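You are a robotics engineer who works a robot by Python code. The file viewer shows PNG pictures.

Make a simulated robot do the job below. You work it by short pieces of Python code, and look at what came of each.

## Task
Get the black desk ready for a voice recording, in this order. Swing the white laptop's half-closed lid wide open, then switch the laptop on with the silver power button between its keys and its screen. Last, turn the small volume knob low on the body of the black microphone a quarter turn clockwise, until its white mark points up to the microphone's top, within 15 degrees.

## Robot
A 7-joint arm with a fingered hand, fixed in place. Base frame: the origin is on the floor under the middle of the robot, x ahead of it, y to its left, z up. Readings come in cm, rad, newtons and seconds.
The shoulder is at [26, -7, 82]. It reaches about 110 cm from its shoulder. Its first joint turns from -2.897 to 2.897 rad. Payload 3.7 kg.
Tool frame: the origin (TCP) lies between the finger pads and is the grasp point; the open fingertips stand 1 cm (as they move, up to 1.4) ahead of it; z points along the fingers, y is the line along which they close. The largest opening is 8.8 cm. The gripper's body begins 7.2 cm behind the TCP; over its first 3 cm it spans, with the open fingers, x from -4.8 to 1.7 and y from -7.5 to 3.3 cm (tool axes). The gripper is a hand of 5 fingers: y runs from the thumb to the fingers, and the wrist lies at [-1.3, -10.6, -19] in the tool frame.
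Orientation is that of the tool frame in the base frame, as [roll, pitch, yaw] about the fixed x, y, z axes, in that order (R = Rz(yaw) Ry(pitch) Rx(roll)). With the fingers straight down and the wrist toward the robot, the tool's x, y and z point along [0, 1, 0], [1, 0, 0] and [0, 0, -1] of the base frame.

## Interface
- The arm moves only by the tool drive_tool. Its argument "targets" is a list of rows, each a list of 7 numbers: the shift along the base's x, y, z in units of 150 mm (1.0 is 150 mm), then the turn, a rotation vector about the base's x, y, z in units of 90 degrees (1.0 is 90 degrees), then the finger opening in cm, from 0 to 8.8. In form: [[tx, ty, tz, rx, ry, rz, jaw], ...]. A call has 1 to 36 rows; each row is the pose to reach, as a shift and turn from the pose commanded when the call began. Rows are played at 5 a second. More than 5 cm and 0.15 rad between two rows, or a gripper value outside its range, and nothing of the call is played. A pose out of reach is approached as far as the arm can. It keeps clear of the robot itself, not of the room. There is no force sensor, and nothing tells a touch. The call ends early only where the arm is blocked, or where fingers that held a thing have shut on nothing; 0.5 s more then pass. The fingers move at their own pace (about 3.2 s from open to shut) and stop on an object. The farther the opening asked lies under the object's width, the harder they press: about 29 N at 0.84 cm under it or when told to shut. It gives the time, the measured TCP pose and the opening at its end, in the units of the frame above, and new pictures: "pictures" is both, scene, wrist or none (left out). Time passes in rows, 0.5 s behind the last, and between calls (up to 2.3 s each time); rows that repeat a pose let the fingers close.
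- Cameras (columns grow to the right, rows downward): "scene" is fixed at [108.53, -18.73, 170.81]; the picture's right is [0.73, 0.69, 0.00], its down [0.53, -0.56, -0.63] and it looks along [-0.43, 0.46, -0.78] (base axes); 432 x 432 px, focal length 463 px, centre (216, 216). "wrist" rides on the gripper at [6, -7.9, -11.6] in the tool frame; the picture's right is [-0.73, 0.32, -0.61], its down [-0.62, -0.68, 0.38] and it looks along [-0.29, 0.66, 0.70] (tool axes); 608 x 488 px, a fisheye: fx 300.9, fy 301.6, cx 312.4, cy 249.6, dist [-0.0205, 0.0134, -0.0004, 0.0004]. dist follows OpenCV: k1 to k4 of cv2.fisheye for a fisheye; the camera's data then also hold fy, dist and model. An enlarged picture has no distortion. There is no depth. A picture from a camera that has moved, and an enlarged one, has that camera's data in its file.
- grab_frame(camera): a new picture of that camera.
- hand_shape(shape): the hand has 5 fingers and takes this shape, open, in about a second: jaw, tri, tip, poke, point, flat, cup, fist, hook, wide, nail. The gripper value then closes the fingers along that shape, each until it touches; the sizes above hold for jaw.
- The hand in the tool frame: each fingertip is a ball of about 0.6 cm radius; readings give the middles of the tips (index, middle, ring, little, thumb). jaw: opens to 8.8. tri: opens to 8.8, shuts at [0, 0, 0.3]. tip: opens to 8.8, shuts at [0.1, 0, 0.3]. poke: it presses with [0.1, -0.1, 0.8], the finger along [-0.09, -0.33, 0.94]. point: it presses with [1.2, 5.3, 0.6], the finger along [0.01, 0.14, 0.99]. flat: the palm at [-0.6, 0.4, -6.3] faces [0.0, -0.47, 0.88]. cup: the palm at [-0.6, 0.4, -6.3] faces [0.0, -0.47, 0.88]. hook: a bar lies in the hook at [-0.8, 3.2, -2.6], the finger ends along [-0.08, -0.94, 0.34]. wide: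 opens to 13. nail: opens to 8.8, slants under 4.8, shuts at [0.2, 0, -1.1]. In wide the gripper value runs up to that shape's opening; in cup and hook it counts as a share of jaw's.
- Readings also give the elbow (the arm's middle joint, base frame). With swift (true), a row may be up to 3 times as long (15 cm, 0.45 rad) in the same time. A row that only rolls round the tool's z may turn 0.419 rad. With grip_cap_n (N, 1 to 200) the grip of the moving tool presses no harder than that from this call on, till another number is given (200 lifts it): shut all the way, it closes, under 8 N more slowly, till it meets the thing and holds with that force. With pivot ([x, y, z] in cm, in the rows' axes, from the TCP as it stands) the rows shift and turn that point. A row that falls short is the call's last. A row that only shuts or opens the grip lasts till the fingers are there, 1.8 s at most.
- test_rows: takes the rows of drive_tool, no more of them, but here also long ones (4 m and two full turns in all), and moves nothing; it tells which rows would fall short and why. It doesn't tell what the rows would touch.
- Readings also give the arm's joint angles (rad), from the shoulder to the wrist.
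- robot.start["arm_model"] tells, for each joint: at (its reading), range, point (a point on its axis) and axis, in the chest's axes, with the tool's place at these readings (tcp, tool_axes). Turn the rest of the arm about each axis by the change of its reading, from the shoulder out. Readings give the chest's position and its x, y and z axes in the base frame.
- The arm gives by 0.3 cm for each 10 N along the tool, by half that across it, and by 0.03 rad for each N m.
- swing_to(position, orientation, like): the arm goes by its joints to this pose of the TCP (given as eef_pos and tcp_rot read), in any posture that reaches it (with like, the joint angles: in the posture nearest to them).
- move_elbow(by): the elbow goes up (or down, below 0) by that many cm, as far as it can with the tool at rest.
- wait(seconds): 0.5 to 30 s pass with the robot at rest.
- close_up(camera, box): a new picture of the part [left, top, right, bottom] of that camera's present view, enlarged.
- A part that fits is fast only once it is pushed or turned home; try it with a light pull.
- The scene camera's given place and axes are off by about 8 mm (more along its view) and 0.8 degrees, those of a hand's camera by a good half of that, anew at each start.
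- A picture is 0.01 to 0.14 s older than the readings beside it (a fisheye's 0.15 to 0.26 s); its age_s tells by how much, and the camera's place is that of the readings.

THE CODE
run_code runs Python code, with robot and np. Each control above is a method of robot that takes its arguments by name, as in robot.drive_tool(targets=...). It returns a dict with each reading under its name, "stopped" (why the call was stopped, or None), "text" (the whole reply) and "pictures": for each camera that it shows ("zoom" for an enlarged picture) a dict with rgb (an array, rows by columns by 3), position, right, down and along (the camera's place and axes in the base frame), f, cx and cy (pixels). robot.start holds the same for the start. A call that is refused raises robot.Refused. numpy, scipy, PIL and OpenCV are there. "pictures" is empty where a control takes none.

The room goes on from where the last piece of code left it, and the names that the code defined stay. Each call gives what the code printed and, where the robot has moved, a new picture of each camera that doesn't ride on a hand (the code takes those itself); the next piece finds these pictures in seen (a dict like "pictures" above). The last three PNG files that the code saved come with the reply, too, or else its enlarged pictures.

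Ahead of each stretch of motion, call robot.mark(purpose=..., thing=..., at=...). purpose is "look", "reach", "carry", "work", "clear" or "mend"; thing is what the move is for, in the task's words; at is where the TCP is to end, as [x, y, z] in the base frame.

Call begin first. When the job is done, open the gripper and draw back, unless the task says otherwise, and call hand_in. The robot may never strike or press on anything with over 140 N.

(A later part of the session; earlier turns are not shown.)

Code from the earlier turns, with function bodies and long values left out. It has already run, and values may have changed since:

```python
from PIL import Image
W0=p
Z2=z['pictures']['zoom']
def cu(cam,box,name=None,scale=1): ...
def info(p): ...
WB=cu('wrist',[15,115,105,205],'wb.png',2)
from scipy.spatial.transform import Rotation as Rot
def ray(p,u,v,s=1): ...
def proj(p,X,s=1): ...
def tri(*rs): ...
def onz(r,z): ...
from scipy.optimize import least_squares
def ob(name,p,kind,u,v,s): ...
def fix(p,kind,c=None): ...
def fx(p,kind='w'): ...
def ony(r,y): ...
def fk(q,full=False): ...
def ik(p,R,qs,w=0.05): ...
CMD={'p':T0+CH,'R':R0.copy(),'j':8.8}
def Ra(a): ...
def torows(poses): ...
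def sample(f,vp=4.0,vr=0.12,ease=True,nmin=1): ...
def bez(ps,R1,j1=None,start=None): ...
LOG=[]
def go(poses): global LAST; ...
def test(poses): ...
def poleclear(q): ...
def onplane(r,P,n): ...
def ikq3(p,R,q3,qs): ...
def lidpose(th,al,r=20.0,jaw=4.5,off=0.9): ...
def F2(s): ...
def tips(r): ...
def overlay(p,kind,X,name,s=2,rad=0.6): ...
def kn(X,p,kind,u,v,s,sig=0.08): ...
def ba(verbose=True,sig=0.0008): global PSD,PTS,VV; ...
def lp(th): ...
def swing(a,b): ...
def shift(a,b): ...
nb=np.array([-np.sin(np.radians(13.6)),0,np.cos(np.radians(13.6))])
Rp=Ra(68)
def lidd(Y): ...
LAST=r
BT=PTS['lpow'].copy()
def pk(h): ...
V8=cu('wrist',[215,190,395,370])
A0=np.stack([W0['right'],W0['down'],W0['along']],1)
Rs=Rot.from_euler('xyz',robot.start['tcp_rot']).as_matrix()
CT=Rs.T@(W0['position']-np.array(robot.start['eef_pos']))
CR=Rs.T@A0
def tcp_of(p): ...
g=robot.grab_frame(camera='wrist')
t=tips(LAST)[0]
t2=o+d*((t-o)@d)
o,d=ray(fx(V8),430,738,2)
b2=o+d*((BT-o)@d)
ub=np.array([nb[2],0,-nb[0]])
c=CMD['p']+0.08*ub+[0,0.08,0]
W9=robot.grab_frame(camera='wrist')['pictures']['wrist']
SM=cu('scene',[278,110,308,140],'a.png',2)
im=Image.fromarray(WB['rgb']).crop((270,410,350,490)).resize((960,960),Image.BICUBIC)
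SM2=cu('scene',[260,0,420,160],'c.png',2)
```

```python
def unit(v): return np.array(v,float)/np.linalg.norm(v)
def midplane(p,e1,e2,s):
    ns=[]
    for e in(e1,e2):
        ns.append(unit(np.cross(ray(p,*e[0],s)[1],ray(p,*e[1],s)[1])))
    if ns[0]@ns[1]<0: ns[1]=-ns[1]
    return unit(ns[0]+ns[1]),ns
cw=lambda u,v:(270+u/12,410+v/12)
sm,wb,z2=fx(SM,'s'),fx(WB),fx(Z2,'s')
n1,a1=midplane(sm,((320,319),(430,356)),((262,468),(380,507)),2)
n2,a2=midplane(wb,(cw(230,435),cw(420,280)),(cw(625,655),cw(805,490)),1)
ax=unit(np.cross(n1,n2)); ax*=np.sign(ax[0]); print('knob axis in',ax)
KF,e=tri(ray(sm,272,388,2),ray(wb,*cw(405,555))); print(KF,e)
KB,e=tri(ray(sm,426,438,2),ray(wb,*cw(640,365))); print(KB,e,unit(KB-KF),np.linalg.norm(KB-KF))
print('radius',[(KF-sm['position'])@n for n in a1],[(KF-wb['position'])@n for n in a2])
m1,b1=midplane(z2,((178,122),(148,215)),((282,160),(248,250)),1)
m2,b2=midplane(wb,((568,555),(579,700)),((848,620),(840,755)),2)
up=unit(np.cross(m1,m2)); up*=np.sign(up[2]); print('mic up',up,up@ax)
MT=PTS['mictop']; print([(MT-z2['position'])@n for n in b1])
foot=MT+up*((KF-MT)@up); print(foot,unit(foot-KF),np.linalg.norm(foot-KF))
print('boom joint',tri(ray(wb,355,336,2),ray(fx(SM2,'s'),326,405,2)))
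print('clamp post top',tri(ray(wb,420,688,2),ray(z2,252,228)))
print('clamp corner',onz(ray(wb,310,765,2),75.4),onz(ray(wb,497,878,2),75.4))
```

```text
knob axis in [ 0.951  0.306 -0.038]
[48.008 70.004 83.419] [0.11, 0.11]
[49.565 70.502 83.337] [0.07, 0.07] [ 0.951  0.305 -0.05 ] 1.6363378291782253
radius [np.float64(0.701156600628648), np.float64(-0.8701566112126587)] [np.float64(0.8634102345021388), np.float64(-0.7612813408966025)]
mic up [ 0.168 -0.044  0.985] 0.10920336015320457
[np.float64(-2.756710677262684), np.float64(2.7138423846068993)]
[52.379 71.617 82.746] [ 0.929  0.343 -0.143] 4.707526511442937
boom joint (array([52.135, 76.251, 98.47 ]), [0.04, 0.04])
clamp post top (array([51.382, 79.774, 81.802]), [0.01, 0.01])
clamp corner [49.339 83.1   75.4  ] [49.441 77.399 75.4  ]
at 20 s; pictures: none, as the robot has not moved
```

```python
KA=unit([0.94,0.32,-0.10])
def Rk(phi,ax=None):
    z=KA if ax is None else ax; y=unit(np.array([0,0,1.])-z*z[2]); x=np.cross(y,z)
    return np.stack([x,y,z],1)@Rot.from_euler('z',phi,degrees=True).as_matrix()
qc=np.array(LAST['joint angles']); c=CMD['p']
def transit(phi,d=9):
    pre=KF-KA*d
    F=bez([c+nb*14,[70,30,106],[38,55,92],pre],Rk(phi))
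    def f(s):
        p=F(s)[0]; u=np.clip((s-0.04)/0.92,0,1); return p,F(u)[1],8.8
    return sample(f,vp=4.3,vr=0.13)
for phi in(-150,-120,-90,-60):
    P=transit(phi); q=qc; cl=[]; qs=[q]
    for p,R,j in P:
        q,e=ik(p,R,q); cl.append(poleclear(q)[0]); qs.append(q)
    print(phi,len(P),'pre',q,min(cl),np.abs(np.diff(qs,axis=0)).max(0))
    for d in(6,3,0): q,e=ik(KF-KA*d,Rk(phi),q)
    for a in range(0,101,10):
        q,e=ik(KF+KA*0.5,Rk(phi+a),q)
        if a%50==0: print('   ',a,q,round(e,2),fk(q,True)[2][3],fk(q,True)[2][5],poleclear(q)[0])
```

```text
-150 27 pre [-2.048  0.679 -0.65   1.654 -0.837  0.421 -0.851] 1.5 [0.215 0.05  0.187 0.06  0.052 0.056 0.153]
    0 [-1.843  0.733 -0.574  1.545 -0.809  0.356 -0.969] 0.0 [ 19.141  26.228 114.288] [32.879 60.417 95.027] 8.3
    50 [-2.225  1.147 -1.298  1.771 -0.085 -0.409 -0.48 ] 0.0 [  3.076  29.576 100.156] [34.178 54.509 88.338] 3.6
    100 [-2.265  1.488 -1.435  1.755  0.919 -0.552 -0.308] 0.0 [-0.536 31.449 85.293] [32.916 55.44  79.459] 5.0
-120 25 pre [-2.413  1.068 -1.34   1.811 -0.885 -0.195 -0.011] 0.2 [0.248 0.068 0.222 0.061 0.067 0.043 0.081]
    0 [-2.219  1.128 -1.332  1.704 -0.864 -0.305 -0.03 ] 0.0 [  3.584  29.42  101.08 ] [33.954 56.196 91.625] 3.3
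    50 [-2.275  1.601 -1.617  1.793  0.198 -0.456  0.203] 0.0 [-0.944 31.288 80.774] [33.71  54.168 82.843] 5.2
    100 [-2.173  2.057 -1.99   1.626 -0.096  0.202  1.69 ] 0.0 [ 5.401 29.857 61.703] [31.245 59.222 75.788] 1.8
-90 24 pre [-2.465  1.448 -1.592  1.897 -0.28  -0.412  0.197] 1.0 [0.289 0.077 0.267 0.062 0.026 0.064 0.089]
    0 [-2.27   1.477 -1.584  1.789 -0.249 -0.501  0.193] 0.0 [-0.628 31.272 86.419] [34.128 54.09  86.523] 5.1
    50 [-2.219  1.97  -1.893  1.72   0.675 -0.124  0.551] 0.0 [ 2.966 30.119 65.089] [32.407 56.484 78.001] 3.4
    100 [-2.126  2.022 -2.011  1.442  0.077  0.639  1.938] 0.0 [ 6.732 31.37  63.255] [29.396 64.306 74.667] 0.8
-60 24 pre [-2.455  1.754 -1.728  1.887  0.214 -0.29   0.465] 1.0 [0.307 0.085 0.295 0.065 0.046 0.08  0.086]
    0 [-2.261  1.771 -1.739  1.779  0.253 -0.368  0.48 ] 0.0 [ 0.028 31.019 73.408] [33.355 54.662 81.084] 4.9
    50 [-2.161  2.05  -1.993  1.569 -0.035  0.351  1.769] 0.0 [ 5.744 30.208 62.   ] [30.623 60.836 75.102] 1.4
    100 [-2.061  1.941 -2.034  1.242  0.23   1.025  2.23 ] 0.0 [ 8.544 33.765 66.877] [27.87  69.329 76.387] 1.8
at 20 s; pictures: none, as the robot has not moved
```

```python
def ikx(p,R,ex,qs):
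    def f(q):
        a,b,js=fk(q,True); return np.r_[a-p,30*Rot.from_matrix(b@R.T).as_rotvec(),0.5*(js[3][0]-ex)]
    return least_squares(f,qs).x
for phi in(-225,-180,-135,-90,-45,0):
  for ex in(30,42):
    q=ikx(KF-KA*9,Rk(phi),ex,[-1.5,0.5,0,1.8,-1.4,1.0,(phi+135)/80])
    out=[q.round(2).tolist()];cl=[]
    for d in(6,3,0): q,e=ik(KF-KA*d,Rk(phi),q)
    for a in range(0,101,10):
        q,e=ik(KF+KA*0.5,Rk(phi+a),q); cl.append(poleclear(q)[0])
    print(phi,ex,out,q.round(2),round(e,2),fk(q,True)[2][3].round(),min(cl))
```

```text
-225 30 [[-1.42, 0.9, 0.44, 1.21, -1.25, 1.72, -1.87]] [-1.09  0.69  0.52  1.68 -2.05  0.77  0.1 ] 0.0 [ 39.  23. 116.] 19.8
-225 42 [[-1.11, 1.22, 1.26, 1.21, -1.89, 2.18, -1.87]] [-0.67  1.18  1.39  1.68 -2.36  1.31 -0.34] 0.0 [57. 23. 99.] 24.5
-180 30 [[-1.41, 0.7, 0.34, 1.46, -1.19, 1.15, -1.2]] [-1.09  0.75  0.48  1.8  -2.64  1.16  1.18] 0.0 [ 40.  25. 113.] 20.8
-180 42 [[-1.05, 0.91, 1.0, 1.46, -1.58, 1.51, -1.13]] [-0.69  1.11  1.18  1.8  -2.86  1.37  0.66] 0.0 [ 56.  23. 101.] 27.2
-135 30 [[-1.39, 0.58, 0.27, 1.74, -1.73, 0.75, -0.1]] [-1.09  0.94  0.56  1.7  -2.76  1.72  1.77] 0.0 [ 43.  29. 107.] 21.4
-135 42 [[-0.98, 0.75, 0.89, 1.74, -1.91, 1.08, -0.2]] [-0.99  1.    0.71  1.7  -2.86  1.76  1.66] 0.0 [ 46.  29. 104.] 27.4
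-90 30 [[-1.41, 0.61, 0.23, 1.9, -2.4, 1.06, 1.11]] [-1.28  1.04  0.39  1.44 -2.4   2.01  2.49] 0.0 [ 37.  34. 102.] 21.5
-90 42 [[-1.0, 0.76, 0.8, 1.9, -2.5, 1.27, 0.83]] [-1.28  1.04  0.39  1.44 -2.4   2.01  2.49] 0.0 [ 37.  34. 102.] 21.6
-45 30 [[-1.43, 0.77, 0.24, 1.85, -2.48, 1.62, 1.81]] [-1.42  1.14  0.28  1.02 -1.92  2.01  3.  ] 3.29 [31. 37. 98.] 18.1
-45 42 [[-1.08, 0.92, 0.74, 1.85, -2.74, 1.79, 1.52]] [-1.42  1.14  0.28  1.02 -1.92  2.01  3.  ] 3.29 [31. 37. 98.] 18.1
0 30 [[-1.44, 0.94, 0.3, 1.62, -2.29, 2.03, 2.4]] [-1.53  1.49  1.44  0.03 -2.86  2.    3.  ] 8.56 [24. 40. 85.] 13.1
0 42 [[-1.12, 1.11, 0.82, 1.62, -2.79, 2.23, 2.05]] [-1.53  1.49  1.44  0.03 -2.86  2.    3.  ] 8.56 [24. 40. 85.] 13.1
at 20 s; pictures: none, as the robot has not moved
```

```python
PH0=-175
lift=c+nb*5+[-0.5,0.5,0]
ql,_=ik(lift,Rp,qc)
pre=KF-KA*10+[0,-2,1.5]
qg=ikx(pre,Rk(PH0),32,[-1.4,0.7,0.4,1.5,-1.2,1.1,-1.1]); print(ql,qg)
def micd(Y):
    t=np.clip((Y-foot)@up,-2,15); return np.linalg.norm(Y-foot-t*up)-3
q=ql
for s in np.linspace(0,1,26):
    qq=ql+(qg-ql)*s; p,R,js=fk(qq,True); q,e=ik(p,R,q)
    d=unit(pre-lift)
    if round(s*25)%2==1: print(p.round(1),js[5].round(),round(micd(p),1),poleclear(qq)[0],round(np.linalg.norm(np.cross(p-lift,d)),1),'| rows elbow',fk(q,True)[2][3].round())
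def transit(mid,k=1.0):
    F=bez([c+nb*14]+mid+[pre],Rk(PH0))
    def f(s):
        u=np.clip((s-0.03)/0.97,0,1)**k
        R=fk(qc+(qg-qc)*u)[1]; R=Rot.from_rotvec((1-u)*Rot.from_matrix(Rp@fk(qc)[1].T).as_rotvec()).as_matrix()@R
        return F(s)[0],R,8.8
    return f
for mid in([[75,35,104],[48,58,95]],[[80,40,104],[55,62,95]]):
  for k in(0.7,1,1.5):
    P=sample(transit(mid,k),vp=4.3,vr=0.135); q=qc; cl=[]
    for p,R,j in P: q,e=ik(p,R,q); cl.append(poleclear(q)[0])
    print(mid,k,len(P),q.round(2),fk(q,True)[2][3].round(),min(cl),min(micd(p[0]) for p in P))
```

```text
[-0.822  0.258 -0.702  1.861 -0.429  0.073  0.64 ] [-1.316  0.648  0.479  1.562 -1.267  1.151 -1.067]
[92.8  9.8 95.8] [ 77.   8. 110.] 69.0 32.3 2.1 | rows elbow [ 38.   3. 126.]
[90.6 16.7 93.2] [ 76.  15. 109.] 62.1 31.7 5.6 | rows elbow [ 39.   5. 125.]
[87.8 23.1 91. ] [ 74.  22. 108.] 55.5 31.0 8.3 | rows elbow [ 39.   7. 125.]
[84.5 29.  89.2] [ 71.  28. 106.] 49.0 30.2 10.1 | rows elbow [ 39.   9. 124.]
[80.8 34.4 87.6] [ 67.  34. 105.] 42.7 29.3 11.3 | rows elbow [ 39.  11. 123.]
[76.7 39.5 86.4] [ 63.  40. 104.] 36.4 28.3 11.9 | rows elbow [ 38.  13. 123.]
[72.2 44.3 85.5] [ 58.  45. 102.] 30.1 27.2 11.9 | rows elbow [ 37.  15. 122.]
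[67.4 48.7 84.9] [ 53.  49. 101.] 23.9 26.1 11.4 | rows elbow [ 36.  17. 121.]
[62.3 52.8 84.6] [ 47.  53. 100.] 17.9 25.0 10.3 | rows elbow [ 34.  19. 120.]
[56.8 56.5 84.5] [41. 55. 99.] 12.5 23.8 8.6 | rows elbow [ 32.  20. 120.]
[51.  59.8 84.8] [35. 57. 99.] 8.9 22.6 6.3 | rows elbow [ 30.  21. 119.]
[44.9 62.6 85.2] [28. 59. 98.] 8.9 21.3 3.4 | rows elbow [ 28.  22. 118.]
[38.6 64.8 85.9] [22. 59. 98.] 12.7 20.0 0.0 | rows elbow [ 26.  23. 118.]
[[75, 35, 104], [48, 58, 95]] 0.7 30 [-1.26  0.67  0.58  1.56 -1.32  1.2  -1.05] [ 34.  24. 116.] 21.4 11.36064535143251
[[75, 35, 104], [48, 58, 95]] 1 28 [-1.37  0.63  0.39  1.56 -1.22  1.11 -1.08] [ 31.  23. 117.] 18.7 11.41733733673811
[[75, 35, 104], [48, 58, 95]] 1.5 28 [-1.56  0.6   0.12  1.56 -1.08  1.   -1.14] [ 26.  23. 118.] 14.4 11.376985909044418
[[80, 40, 104], [55, 62, 95]] 0.7 30 [-1.29  0.66  0.52  1.56 -1.29  1.17 -1.06] [ 33.  24. 117.] 20.7 8.531151189832618
[[80, 40, 104], [55, 62, 95]] 1 28 [-1.4   0.63  0.36  1.56 -1.2   1.1  -1.09] [ 30.  23. 117.] 18.1 8.422573740197803
[[80, 40, 104], [55, 62, 95]] 1.5 28 [-1.55  0.6   0.12  1.56 -1.09  1.   -1.14] [ 26.  23. 118.] 14.5 8.464785470547719
at 20 s; pictures: none, as the robot has not moved
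```

```python
PH0=-175
F=bez([c+nb*16,[75,35,104],[46,57,94],pre],Rk(PH0))
def ftr(s):
    u=np.clip((s-0.07)/0.93,0,1); u=u*(1+0.55*(1-u))*min(1,(u/0.08))**0.7 if u>0 else 0
    R=fk(qc+(qg-qc)*u)[1]; R=Rot.from_rotvec((1-u)*Rot.from_matrix(Rp@fk(qc)[1].T).as_rotvec()).as_matrix()@R
    return F(s)[0],R,8.8
PA1=sample(lambda s:ftr(0.78*s),vp=4.3,vr=0.135); PA2=sample(lambda s:ftr(0.78+0.22*s),vp=3.5)
q=qc
for p,R,j in PA1+PA2:
    q,e=ik(p,R,q); print(p.round(1),round(np.degrees(Rot.from_matrix(R@Rp.T).magnitude())),q.round(2),fk(q,True)[2][3].round(),poleclear(q)[0],round(micd(p),1),round(lidd(p+R@[-4,3.5,-2]),1))
p,R,_=PA1[-1]
pv=dict(W0); pv['position']=p+R@CT; pv['right'],pv['down'],pv['along']=(R@CR).T
print(proj(pv,KF),proj(pv,MT))
test(PA1)
```

```text
[94.9  5.7 93.6] 0 [-0.78  0.32 -0.69  1.88 -0.41 -0.01  0.65] [ 40.   4. 125.] 32.7 73.6 2.5
[93.8  6.5 96.1] 0 [-0.84  0.28 -0.72  1.87 -0.42  0.05  0.65] [ 39.   3. 126.] 32.4 72.3 4.4
[92.8  7.4 97.6] 8 [-0.72  0.23 -0.55  1.84 -0.41  0.15  0.48] [ 38.   1. 127.] 33.0 71.0 5.5
[92.2  8.1 98.3] 15 [-0.6   0.21 -0.4   1.81 -0.35  0.22  0.28] [ 38.  -1. 127.] 33.1 70.1 6.0
[91.7  8.7 98.9] 23 [-0.53  0.2  -0.3   1.79 -0.29  0.28  0.09] [ 38.  -1. 127.] 33.2 69.3 6.4
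[90.9  9.6 99.5] 31 [-0.49  0.19 -0.23  1.76 -0.26  0.34 -0.07] [ 38.  -2. 127.] 33.2 68.1 7.1
[ 89.9  10.8 100.1] 38 [-0.48  0.18 -0.18  1.75 -0.25  0.39 -0.19] [ 37.  -2. 127.] 33.2 66.7 8.1
[ 88.8  12.1 100.7] 46 [-0.48  0.17 -0.15  1.73 -0.26  0.45 -0.3 ] [ 37.  -2. 127.] 33.2 65.0 9.2
[ 87.6  13.6 101.1] 54 [-0.49  0.16 -0.12  1.73 -0.28  0.5  -0.39] [ 37.  -2. 127.] 33.2 63.1 10.5
[ 86.3  15.2 101.5] 61 [-0.5   0.15 -0.09  1.72 -0.3   0.54 -0.48] [ 36.  -2. 127.] 33.2 61.1 11.9
[ 84.8  17.  101.8] 69 [-0.53  0.15 -0.06  1.72 -0.33  0.58 -0.55] [ 36.  -2. 128.] 33.1 58.9 13.4
[ 83.3  18.9 101.9] 77 [-0.55  0.14 -0.04  1.73 -0.37  0.61 -0.62] [ 35.  -2. 128.] 33.0 56.5 15.1
[ 81.5  21.  102. ] 84 [-0.59  0.13 -0.01  1.73 -0.41  0.65 -0.68] [ 35.  -1. 128.] 32.9 53.8 17.0
[ 79.7  23.2 101.9] 92 [-0.62  0.13  0.02  1.74 -0.46  0.68 -0.73] [ 34.  -1. 128.] 32.7 51.0 19.0
[ 77.6  25.6 101.8] 99 [-0.66  0.13  0.05  1.75 -0.51  0.7  -0.77] [ 34.  -1. 128.] 32.3 47.9 21.1
[ 75.4  28.1 101.5] 107 [-0.7   0.13  0.08  1.77 -0.56  0.73 -0.8 ] [ 33.  -0. 128.] 31.9 44.7 23.4
[ 73.   30.8 101. ] 114 [-0.75  0.13  0.11  1.78 -0.61  0.76 -0.84] [ 33.   0. 128.] 31.2 41.2 25.9
[ 70.4  33.7 100.5] 122 [-0.8   0.14  0.15  1.78 -0.67  0.79 -0.86] [ 33.   1. 128.] 30.2 37.5 28.6
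[67.6 36.7 99.8] 129 [-0.85  0.16  0.18  1.79 -0.73  0.81 -0.88] [ 33.   2. 127.] 29.1 33.6 31.5
[64.7 39.7 98.9] 136 [-0.91  0.18  0.21  1.79 -0.78  0.84 -0.9 ] [ 33.   3. 127.] 27.8 29.8 34.7
[61.8 42.7 98. ] 143 [-0.96  0.21  0.24  1.79 -0.84  0.88 -0.91] [ 33.   5. 127.] 26.5 26.1 37.8
[58.9 45.7 97. ] 149 [-1.02  0.25  0.27  1.78 -0.89  0.91 -0.92] [ 33.   7. 126.] 25.2 22.6 41.1
[55.9 48.6 95.8] 155 [-1.08  0.29  0.29  1.76 -0.94  0.94 -0.94] [ 33.   9. 126.] 23.9 19.5 44.4
[53.  51.4 94.6] 161 [-1.13  0.34  0.31  1.74 -0.99  0.97 -0.95] [ 33.  11. 125.] 22.7 16.7 47.7
[51.  53.3 93.7] 165 [-1.17  0.37  0.32  1.72 -1.02  0.99 -0.96] [ 33.  12. 124.] 21.9 15.2 49.9
[50.  54.2 93.2] 166 [-1.19  0.39  0.33  1.71 -1.03  1.   -0.97] [ 33.  13. 124.] 21.6 14.5 51.0
[49.2 54.9 92.8] 168 [-1.2   0.4   0.33  1.7  -1.04  1.01 -0.98] [ 33.  14. 123.] 21.3 14.0 51.9
[47.6 56.4 92.1] 171 [-1.23  0.43  0.34  1.69 -1.07  1.03 -0.99] [ 32.  15. 123.] 20.7 13.1 53.7
[45.3 58.5 90.8] 175 [-1.28  0.48  0.35  1.66 -1.1   1.05 -1.01] [ 32.  17. 122.] 19.9 12.3 56.4
[42.9 60.7 89.4] 179 [-1.32  0.52  0.35  1.63 -1.13  1.07 -1.03] [ 31.  19. 120.] 19.2 12.0 59.0
[40.7 62.8 87.8] 177 [-1.36  0.57  0.36  1.59 -1.17  1.09 -1.06] [ 31.  21. 119.] 18.6 12.2 61.6
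[39.2 64.1 86.6] 174 [-1.38  0.61  0.36  1.57 -1.19  1.09 -1.08] [ 30.  23. 118.] 18.3 12.5 63.3
[38.6 64.8 85.9] 173 [-1.4   0.63  0.36  1.56 -1.21  1.1  -1.09] [ 30.  23. 117.] 18.1 12.7 64.1
[[438.028 260.386]] [[415.202 407.261]]
every row is in reach
fingertips at the last pose, as now bent (base frame): [[50.3, 54.0, 93.1], [46.1, 54.5, 94.5], [45.6, 55.8, 95.4], [45.1, 56.7, 95.9], [46.6, 53.4, 94.1]]
at 20 s; pictures: scene
```

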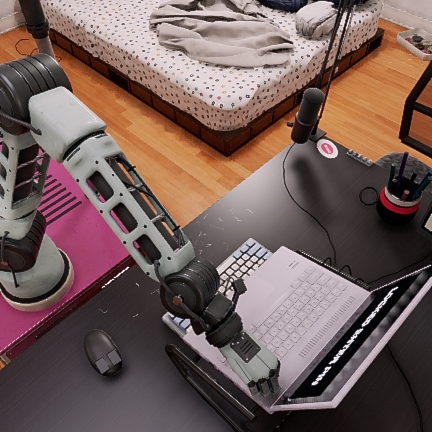

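```python
PH0=-150
pre=KF-KA*7+[0,-0.8,0.5]
qg=ikx(pre,Rk(PH0),35,[-1.3,0.7,0.5,1.6,-1.5,1.0,-0.5]); print(qg)
F=bez([c+nb*16,[72,32,104],[38,56,91],pre],Rk(PH0))
for kk in(0.55,0.3,0.0):
    def ftr(s):
        u=np.clip((s-0.06)/0.94,0,1); u=u*(1+kk*(1-u))*min(1,(u/0.1))**0.7 if u>0 else 0
        R=fk(qc+(qg-qc)*u)[1]; R=Rot.from_rotvec((1-u)*Rot.from_matrix(Rp@fk(qc)[1].T).as_rotvec()).as_matrix()@R
        return F(s)[0],R,8.8
    PA1=sample(lambda s:ftr(0.72*s),vp=4.3,vr=0.135); PA2=sample(lambda s:ftr(0.72+0.28*s),vp=3.5)
    q=qc; cl=[]
    for p,R,j in PA1+PA2:
        q,e=ik(p,R,q); cl.append((poleclear(q)[0],micd(p)))
    print(kk,len(PA1),len(PA2),q.round(2),fk(q,True)[2][3].round(),np.min(cl,0),PA1[-1][0])
    for d in(4,0): q,e=ik(KF-KA*d,Rk(PH0),q)
    cl=[]
    for a in range(0,111,10):
        q,e=ik(KF+KA*0.5,Rk(PH0+a),q); cl.append(poleclear(q)[0])
    print('   ',q.round(2),min(cl))
```

```text
[-1.207  0.64   0.528  1.658 -1.562  0.915 -0.549]
0.55 24 9 [-1.32  0.61  0.37  1.66 -1.5   0.84 -0.55] [ 32.  22. 118.] [19.6    9.057] [50.946 49.598 93.526]
    [-1.03  0.95  0.64  1.72 -2.81  1.69  1.66] 22.4
0.3 23 9 [-1.36  0.6   0.3   1.66 -1.47  0.81 -0.56] [ 31.  22. 118.] [18.9    9.057] [50.946 49.598 93.526]
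    [-1.07  0.93  0.58  1.72 -2.77  1.68  1.69] 21.6
0.0 21 10 [-1.42  0.59  0.22  1.66 -1.43  0.77 -0.56] [ 30.  22. 118.] [17.8    9.057] [50.946 49.598 93.526]
    [-1.12  0.91  0.51  1.72 -2.73  1.66  1.74] 20.5
at 20 s; pictures: none, as the robot has not moved
```

```python
kk=0.4
PA1=sample(lambda s:ftr(0.72*s),vp=4.3,vr=0.135)
robot.mark(purpose='reach',thing="small volume knob of the black microphone",at=[float(v) for v in KF+KA*0.5])
go(PA1)
r=robot.hand_shape(shape='tri'); print(r['text']); LAST=r
print(poleclear(np.array(r['joint angles'])))
W10=robot.grab_frame(camera='wrist')['pictures']['wrist']
Image.fromarray(W10['rgb']).resize((1216,976),Image.LANCZOS).save('c.png')
z=cu('scene',[170,170,432,432],'a.png',2)
```

```text
t: 25.4
eef_pos: [50.78, 49.43, 93.61]
tcp_rot: [-2.024, 0.67, -1.965]
width: 0.01
shape: poke
fingertips: [[0.23, 0.1, 0.31], [-0.76, -0.3, -4.05], [-2.08, -0.54, -4.54], [-3.12, -0.72, -5.23], [0.51, -0.31, -3.51]]
joint angles: [-1.016, 0.26, 0.445, 1.874, -1.112, 0.829, -0.447]
elbow: [32.93, 7.75, 126.01]
joints allow a turn about the tool's z of: [3.142, -2.793]
chest position: [26.11, -0.02, 81.87]
chest axes: [[1.0, 0.0, -0.0008], [0.0, 1.0, -0.0005], [0.0008, 0.0005, 1.0]]
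err [-0.166 -0.168  0.084] [-0.072  0.137 -0.302] stopped None
t: 26.3
eef_pos: [50.78, 49.4, 93.6]
tcp_rot: [-2.024, 0.67, -1.965]
width: 8.03
shape: tri
fingertips: [[0.6, 4.49, 0.38], [-0.76, 4.61, 0.32], [-2.08, -0.54, -4.54], [-3.12, -0.72, -5.23], [0.06, -4.78, 0.22]]
joint angles: [-1.016, 0.26, 0.445, 1.876, -1.112, 0.827, -0.445]
elbow: [32.37, 7.13, 126.2]
chest position: [26.11, -0.02, 81.87]
chest axes: [[1.0, 0.0, -0.0008], [0.0, 1.0, -0.0005], [0.0008, 0.0005, 1.0]]
(np.float64(22.4), 120)
at 26 s; pictures: scene, c.png, a.png
```

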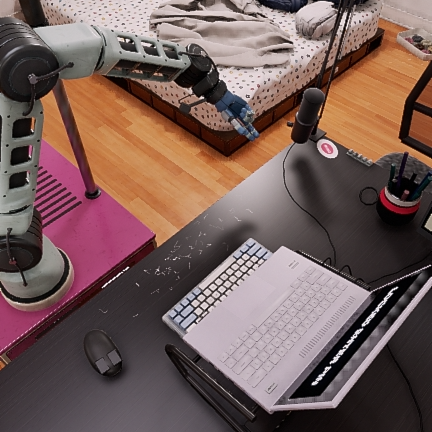

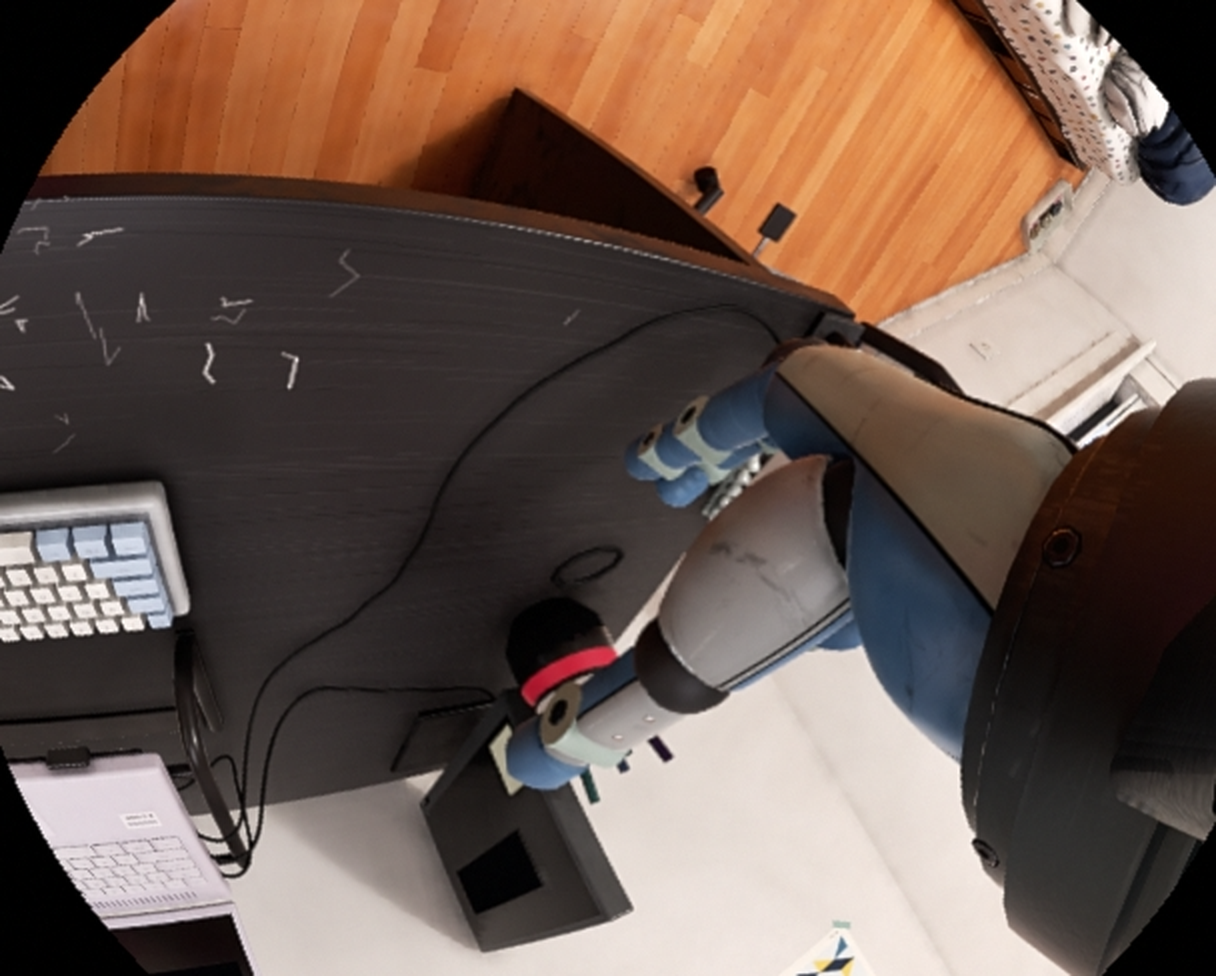

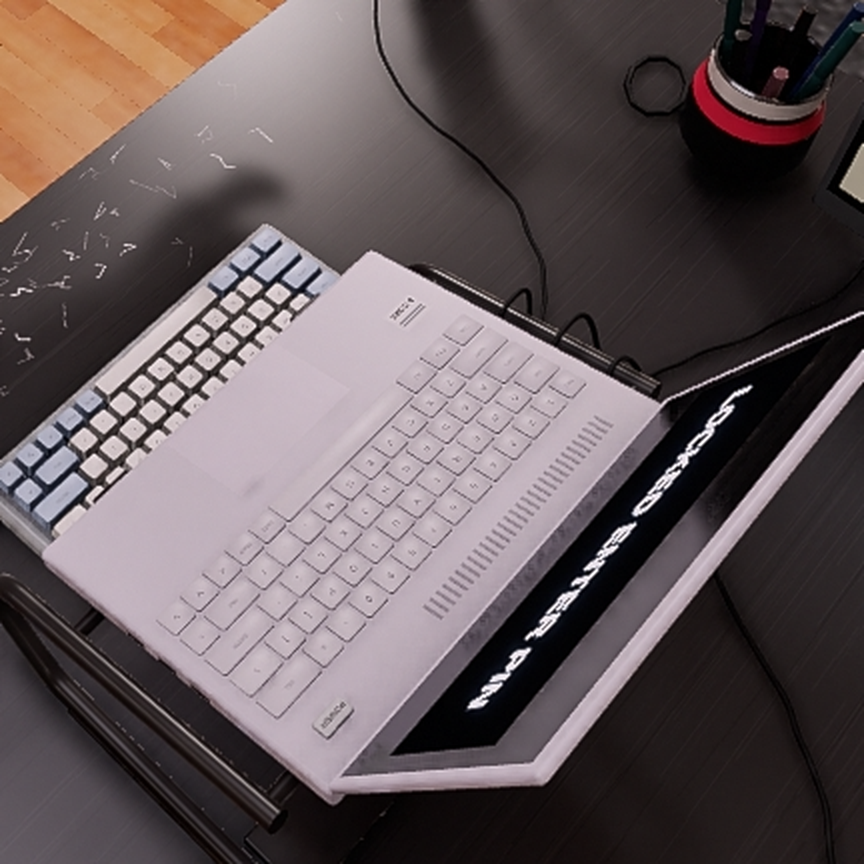

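```python
V10=cu('wrist',[25,105,160,285],'a.png',2)
def f2(s):
    p,R,_=ftr(0.72+0.28*s); return p,R,max(3.8,8.0-6*s)
PA2=sample(f2,vp=3.5); PA2[-1]=(PA2[-1][0],Rk(PH0),3.8)
go(PA2)
print(poleclear(np.array(LAST['joint angles'])))
W11=robot.grab_frame(camera='wrist')['pictures']['wrist']
Image.fromarray(W11['rgb']).resize((1216,976),Image.LANCZOS).save('c.png')
S11=cu('scene',[235,65,315,145]); overlay(S11,'s',tips(LAST),'b.png')
```

```text
t: 29.5
eef_pos: [41.44, 66.88, 84.49]
tcp_rot: [-1.693, 0.521, -1.303]
width: 3.73
shape: tri
fingertips: [[0.7, 2.6, 0.31], [-0.79, 2.36, 0.37], [-2.1, -0.63, -4.73], [-3.07, -0.73, -5.13], [-0.04, -2.32, 0.26]]
joint angles: [-1.279, 0.614, 0.417, 1.662, -1.513, 0.857, -0.552]
elbow: [33.14, 22.34, 118.2]
joints allow a turn about the tool's z of: [3.142, -2.618]
chest position: [26.07, 0.12, 81.89]
chest axes: [[1.0, 0.0, -0.0008], [0.0, 1.0, -0.0009], [0.0008, 0.0009, 1.0]]
err [ 0.025 -0.079 -0.13 ] [-0.068  0.313  0.038] stopped None
(np.float64(21.1), 115)
at 30 s; pictures: scene, a.png, c.png, b.png
```

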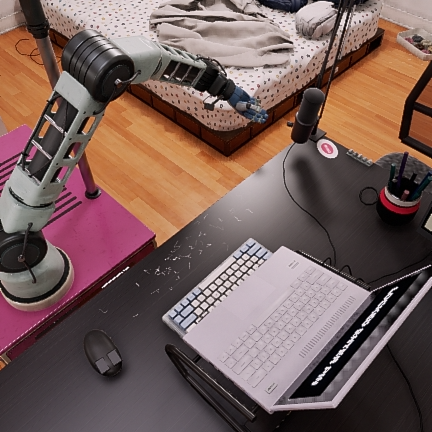

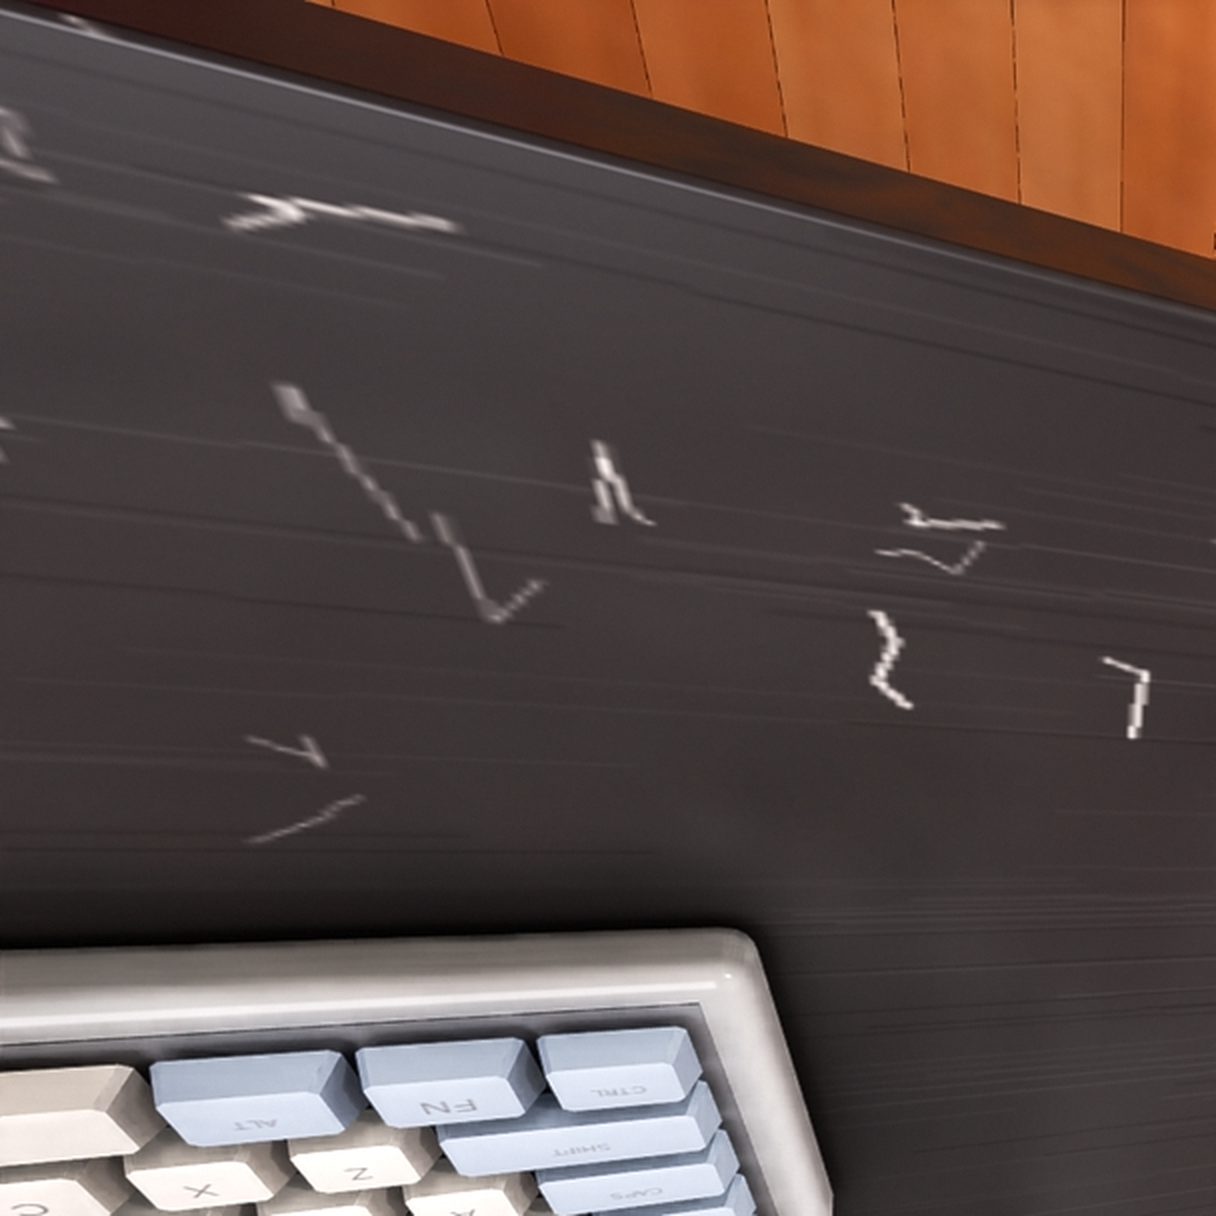

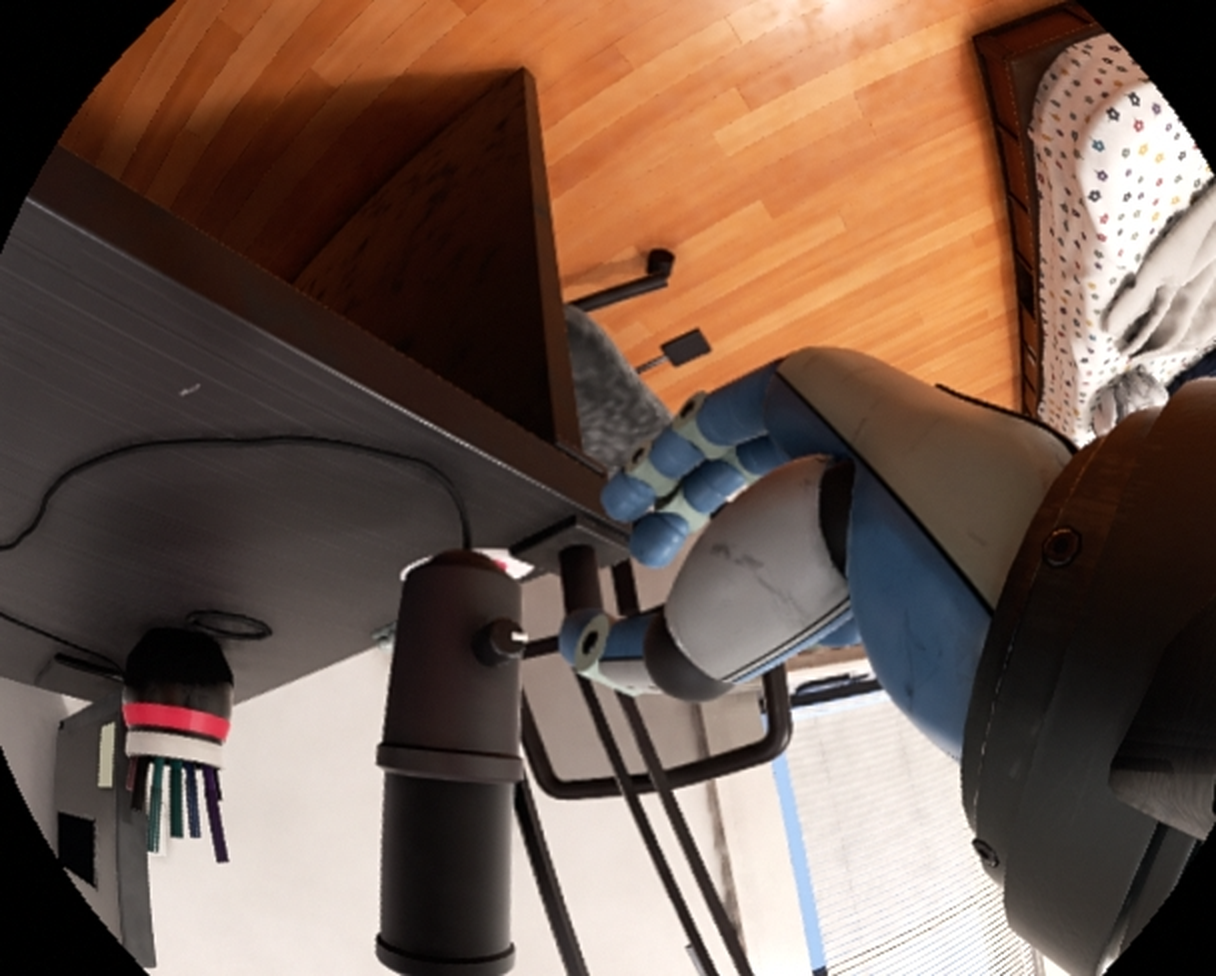

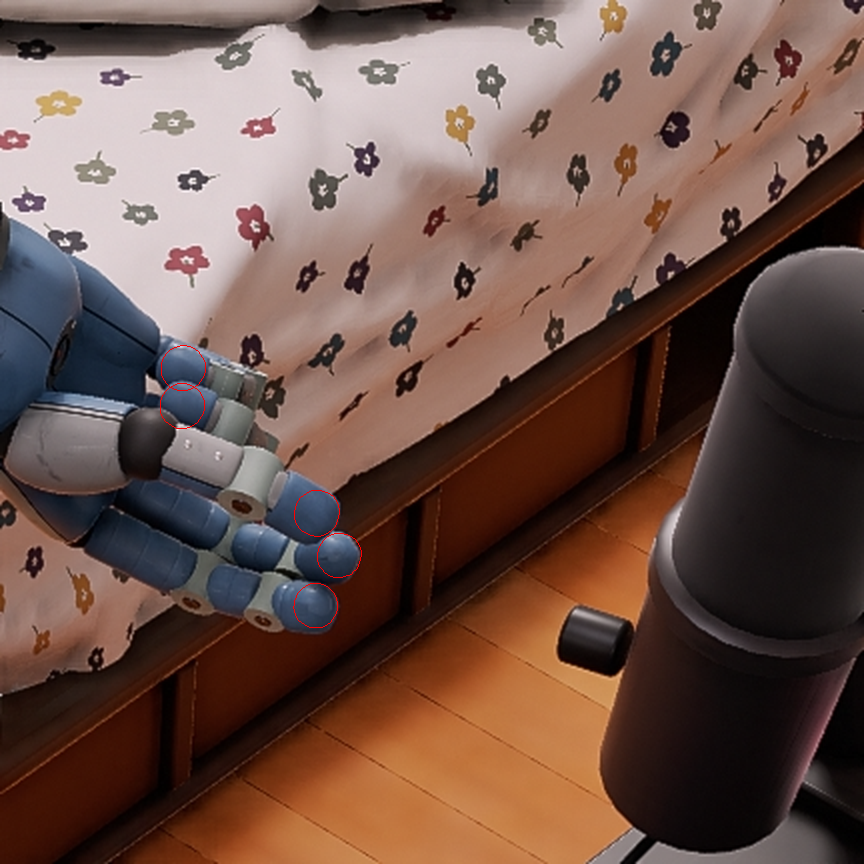

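```python
V11=cu('wrist',[215,285,285,355],'a.png',2)
V11m=cu('wrist',[130,268,350,488],'b.png',2)
V11f=cu('wrist',[265,215,395,345]); overlay(V11f,'w',tips(LAST),'c.png')
print(proj(fx(V11),KF,2))
```

```text
[[829.607 511.539]]
at 30 s; pictures: a.png, b.png, c.png
```

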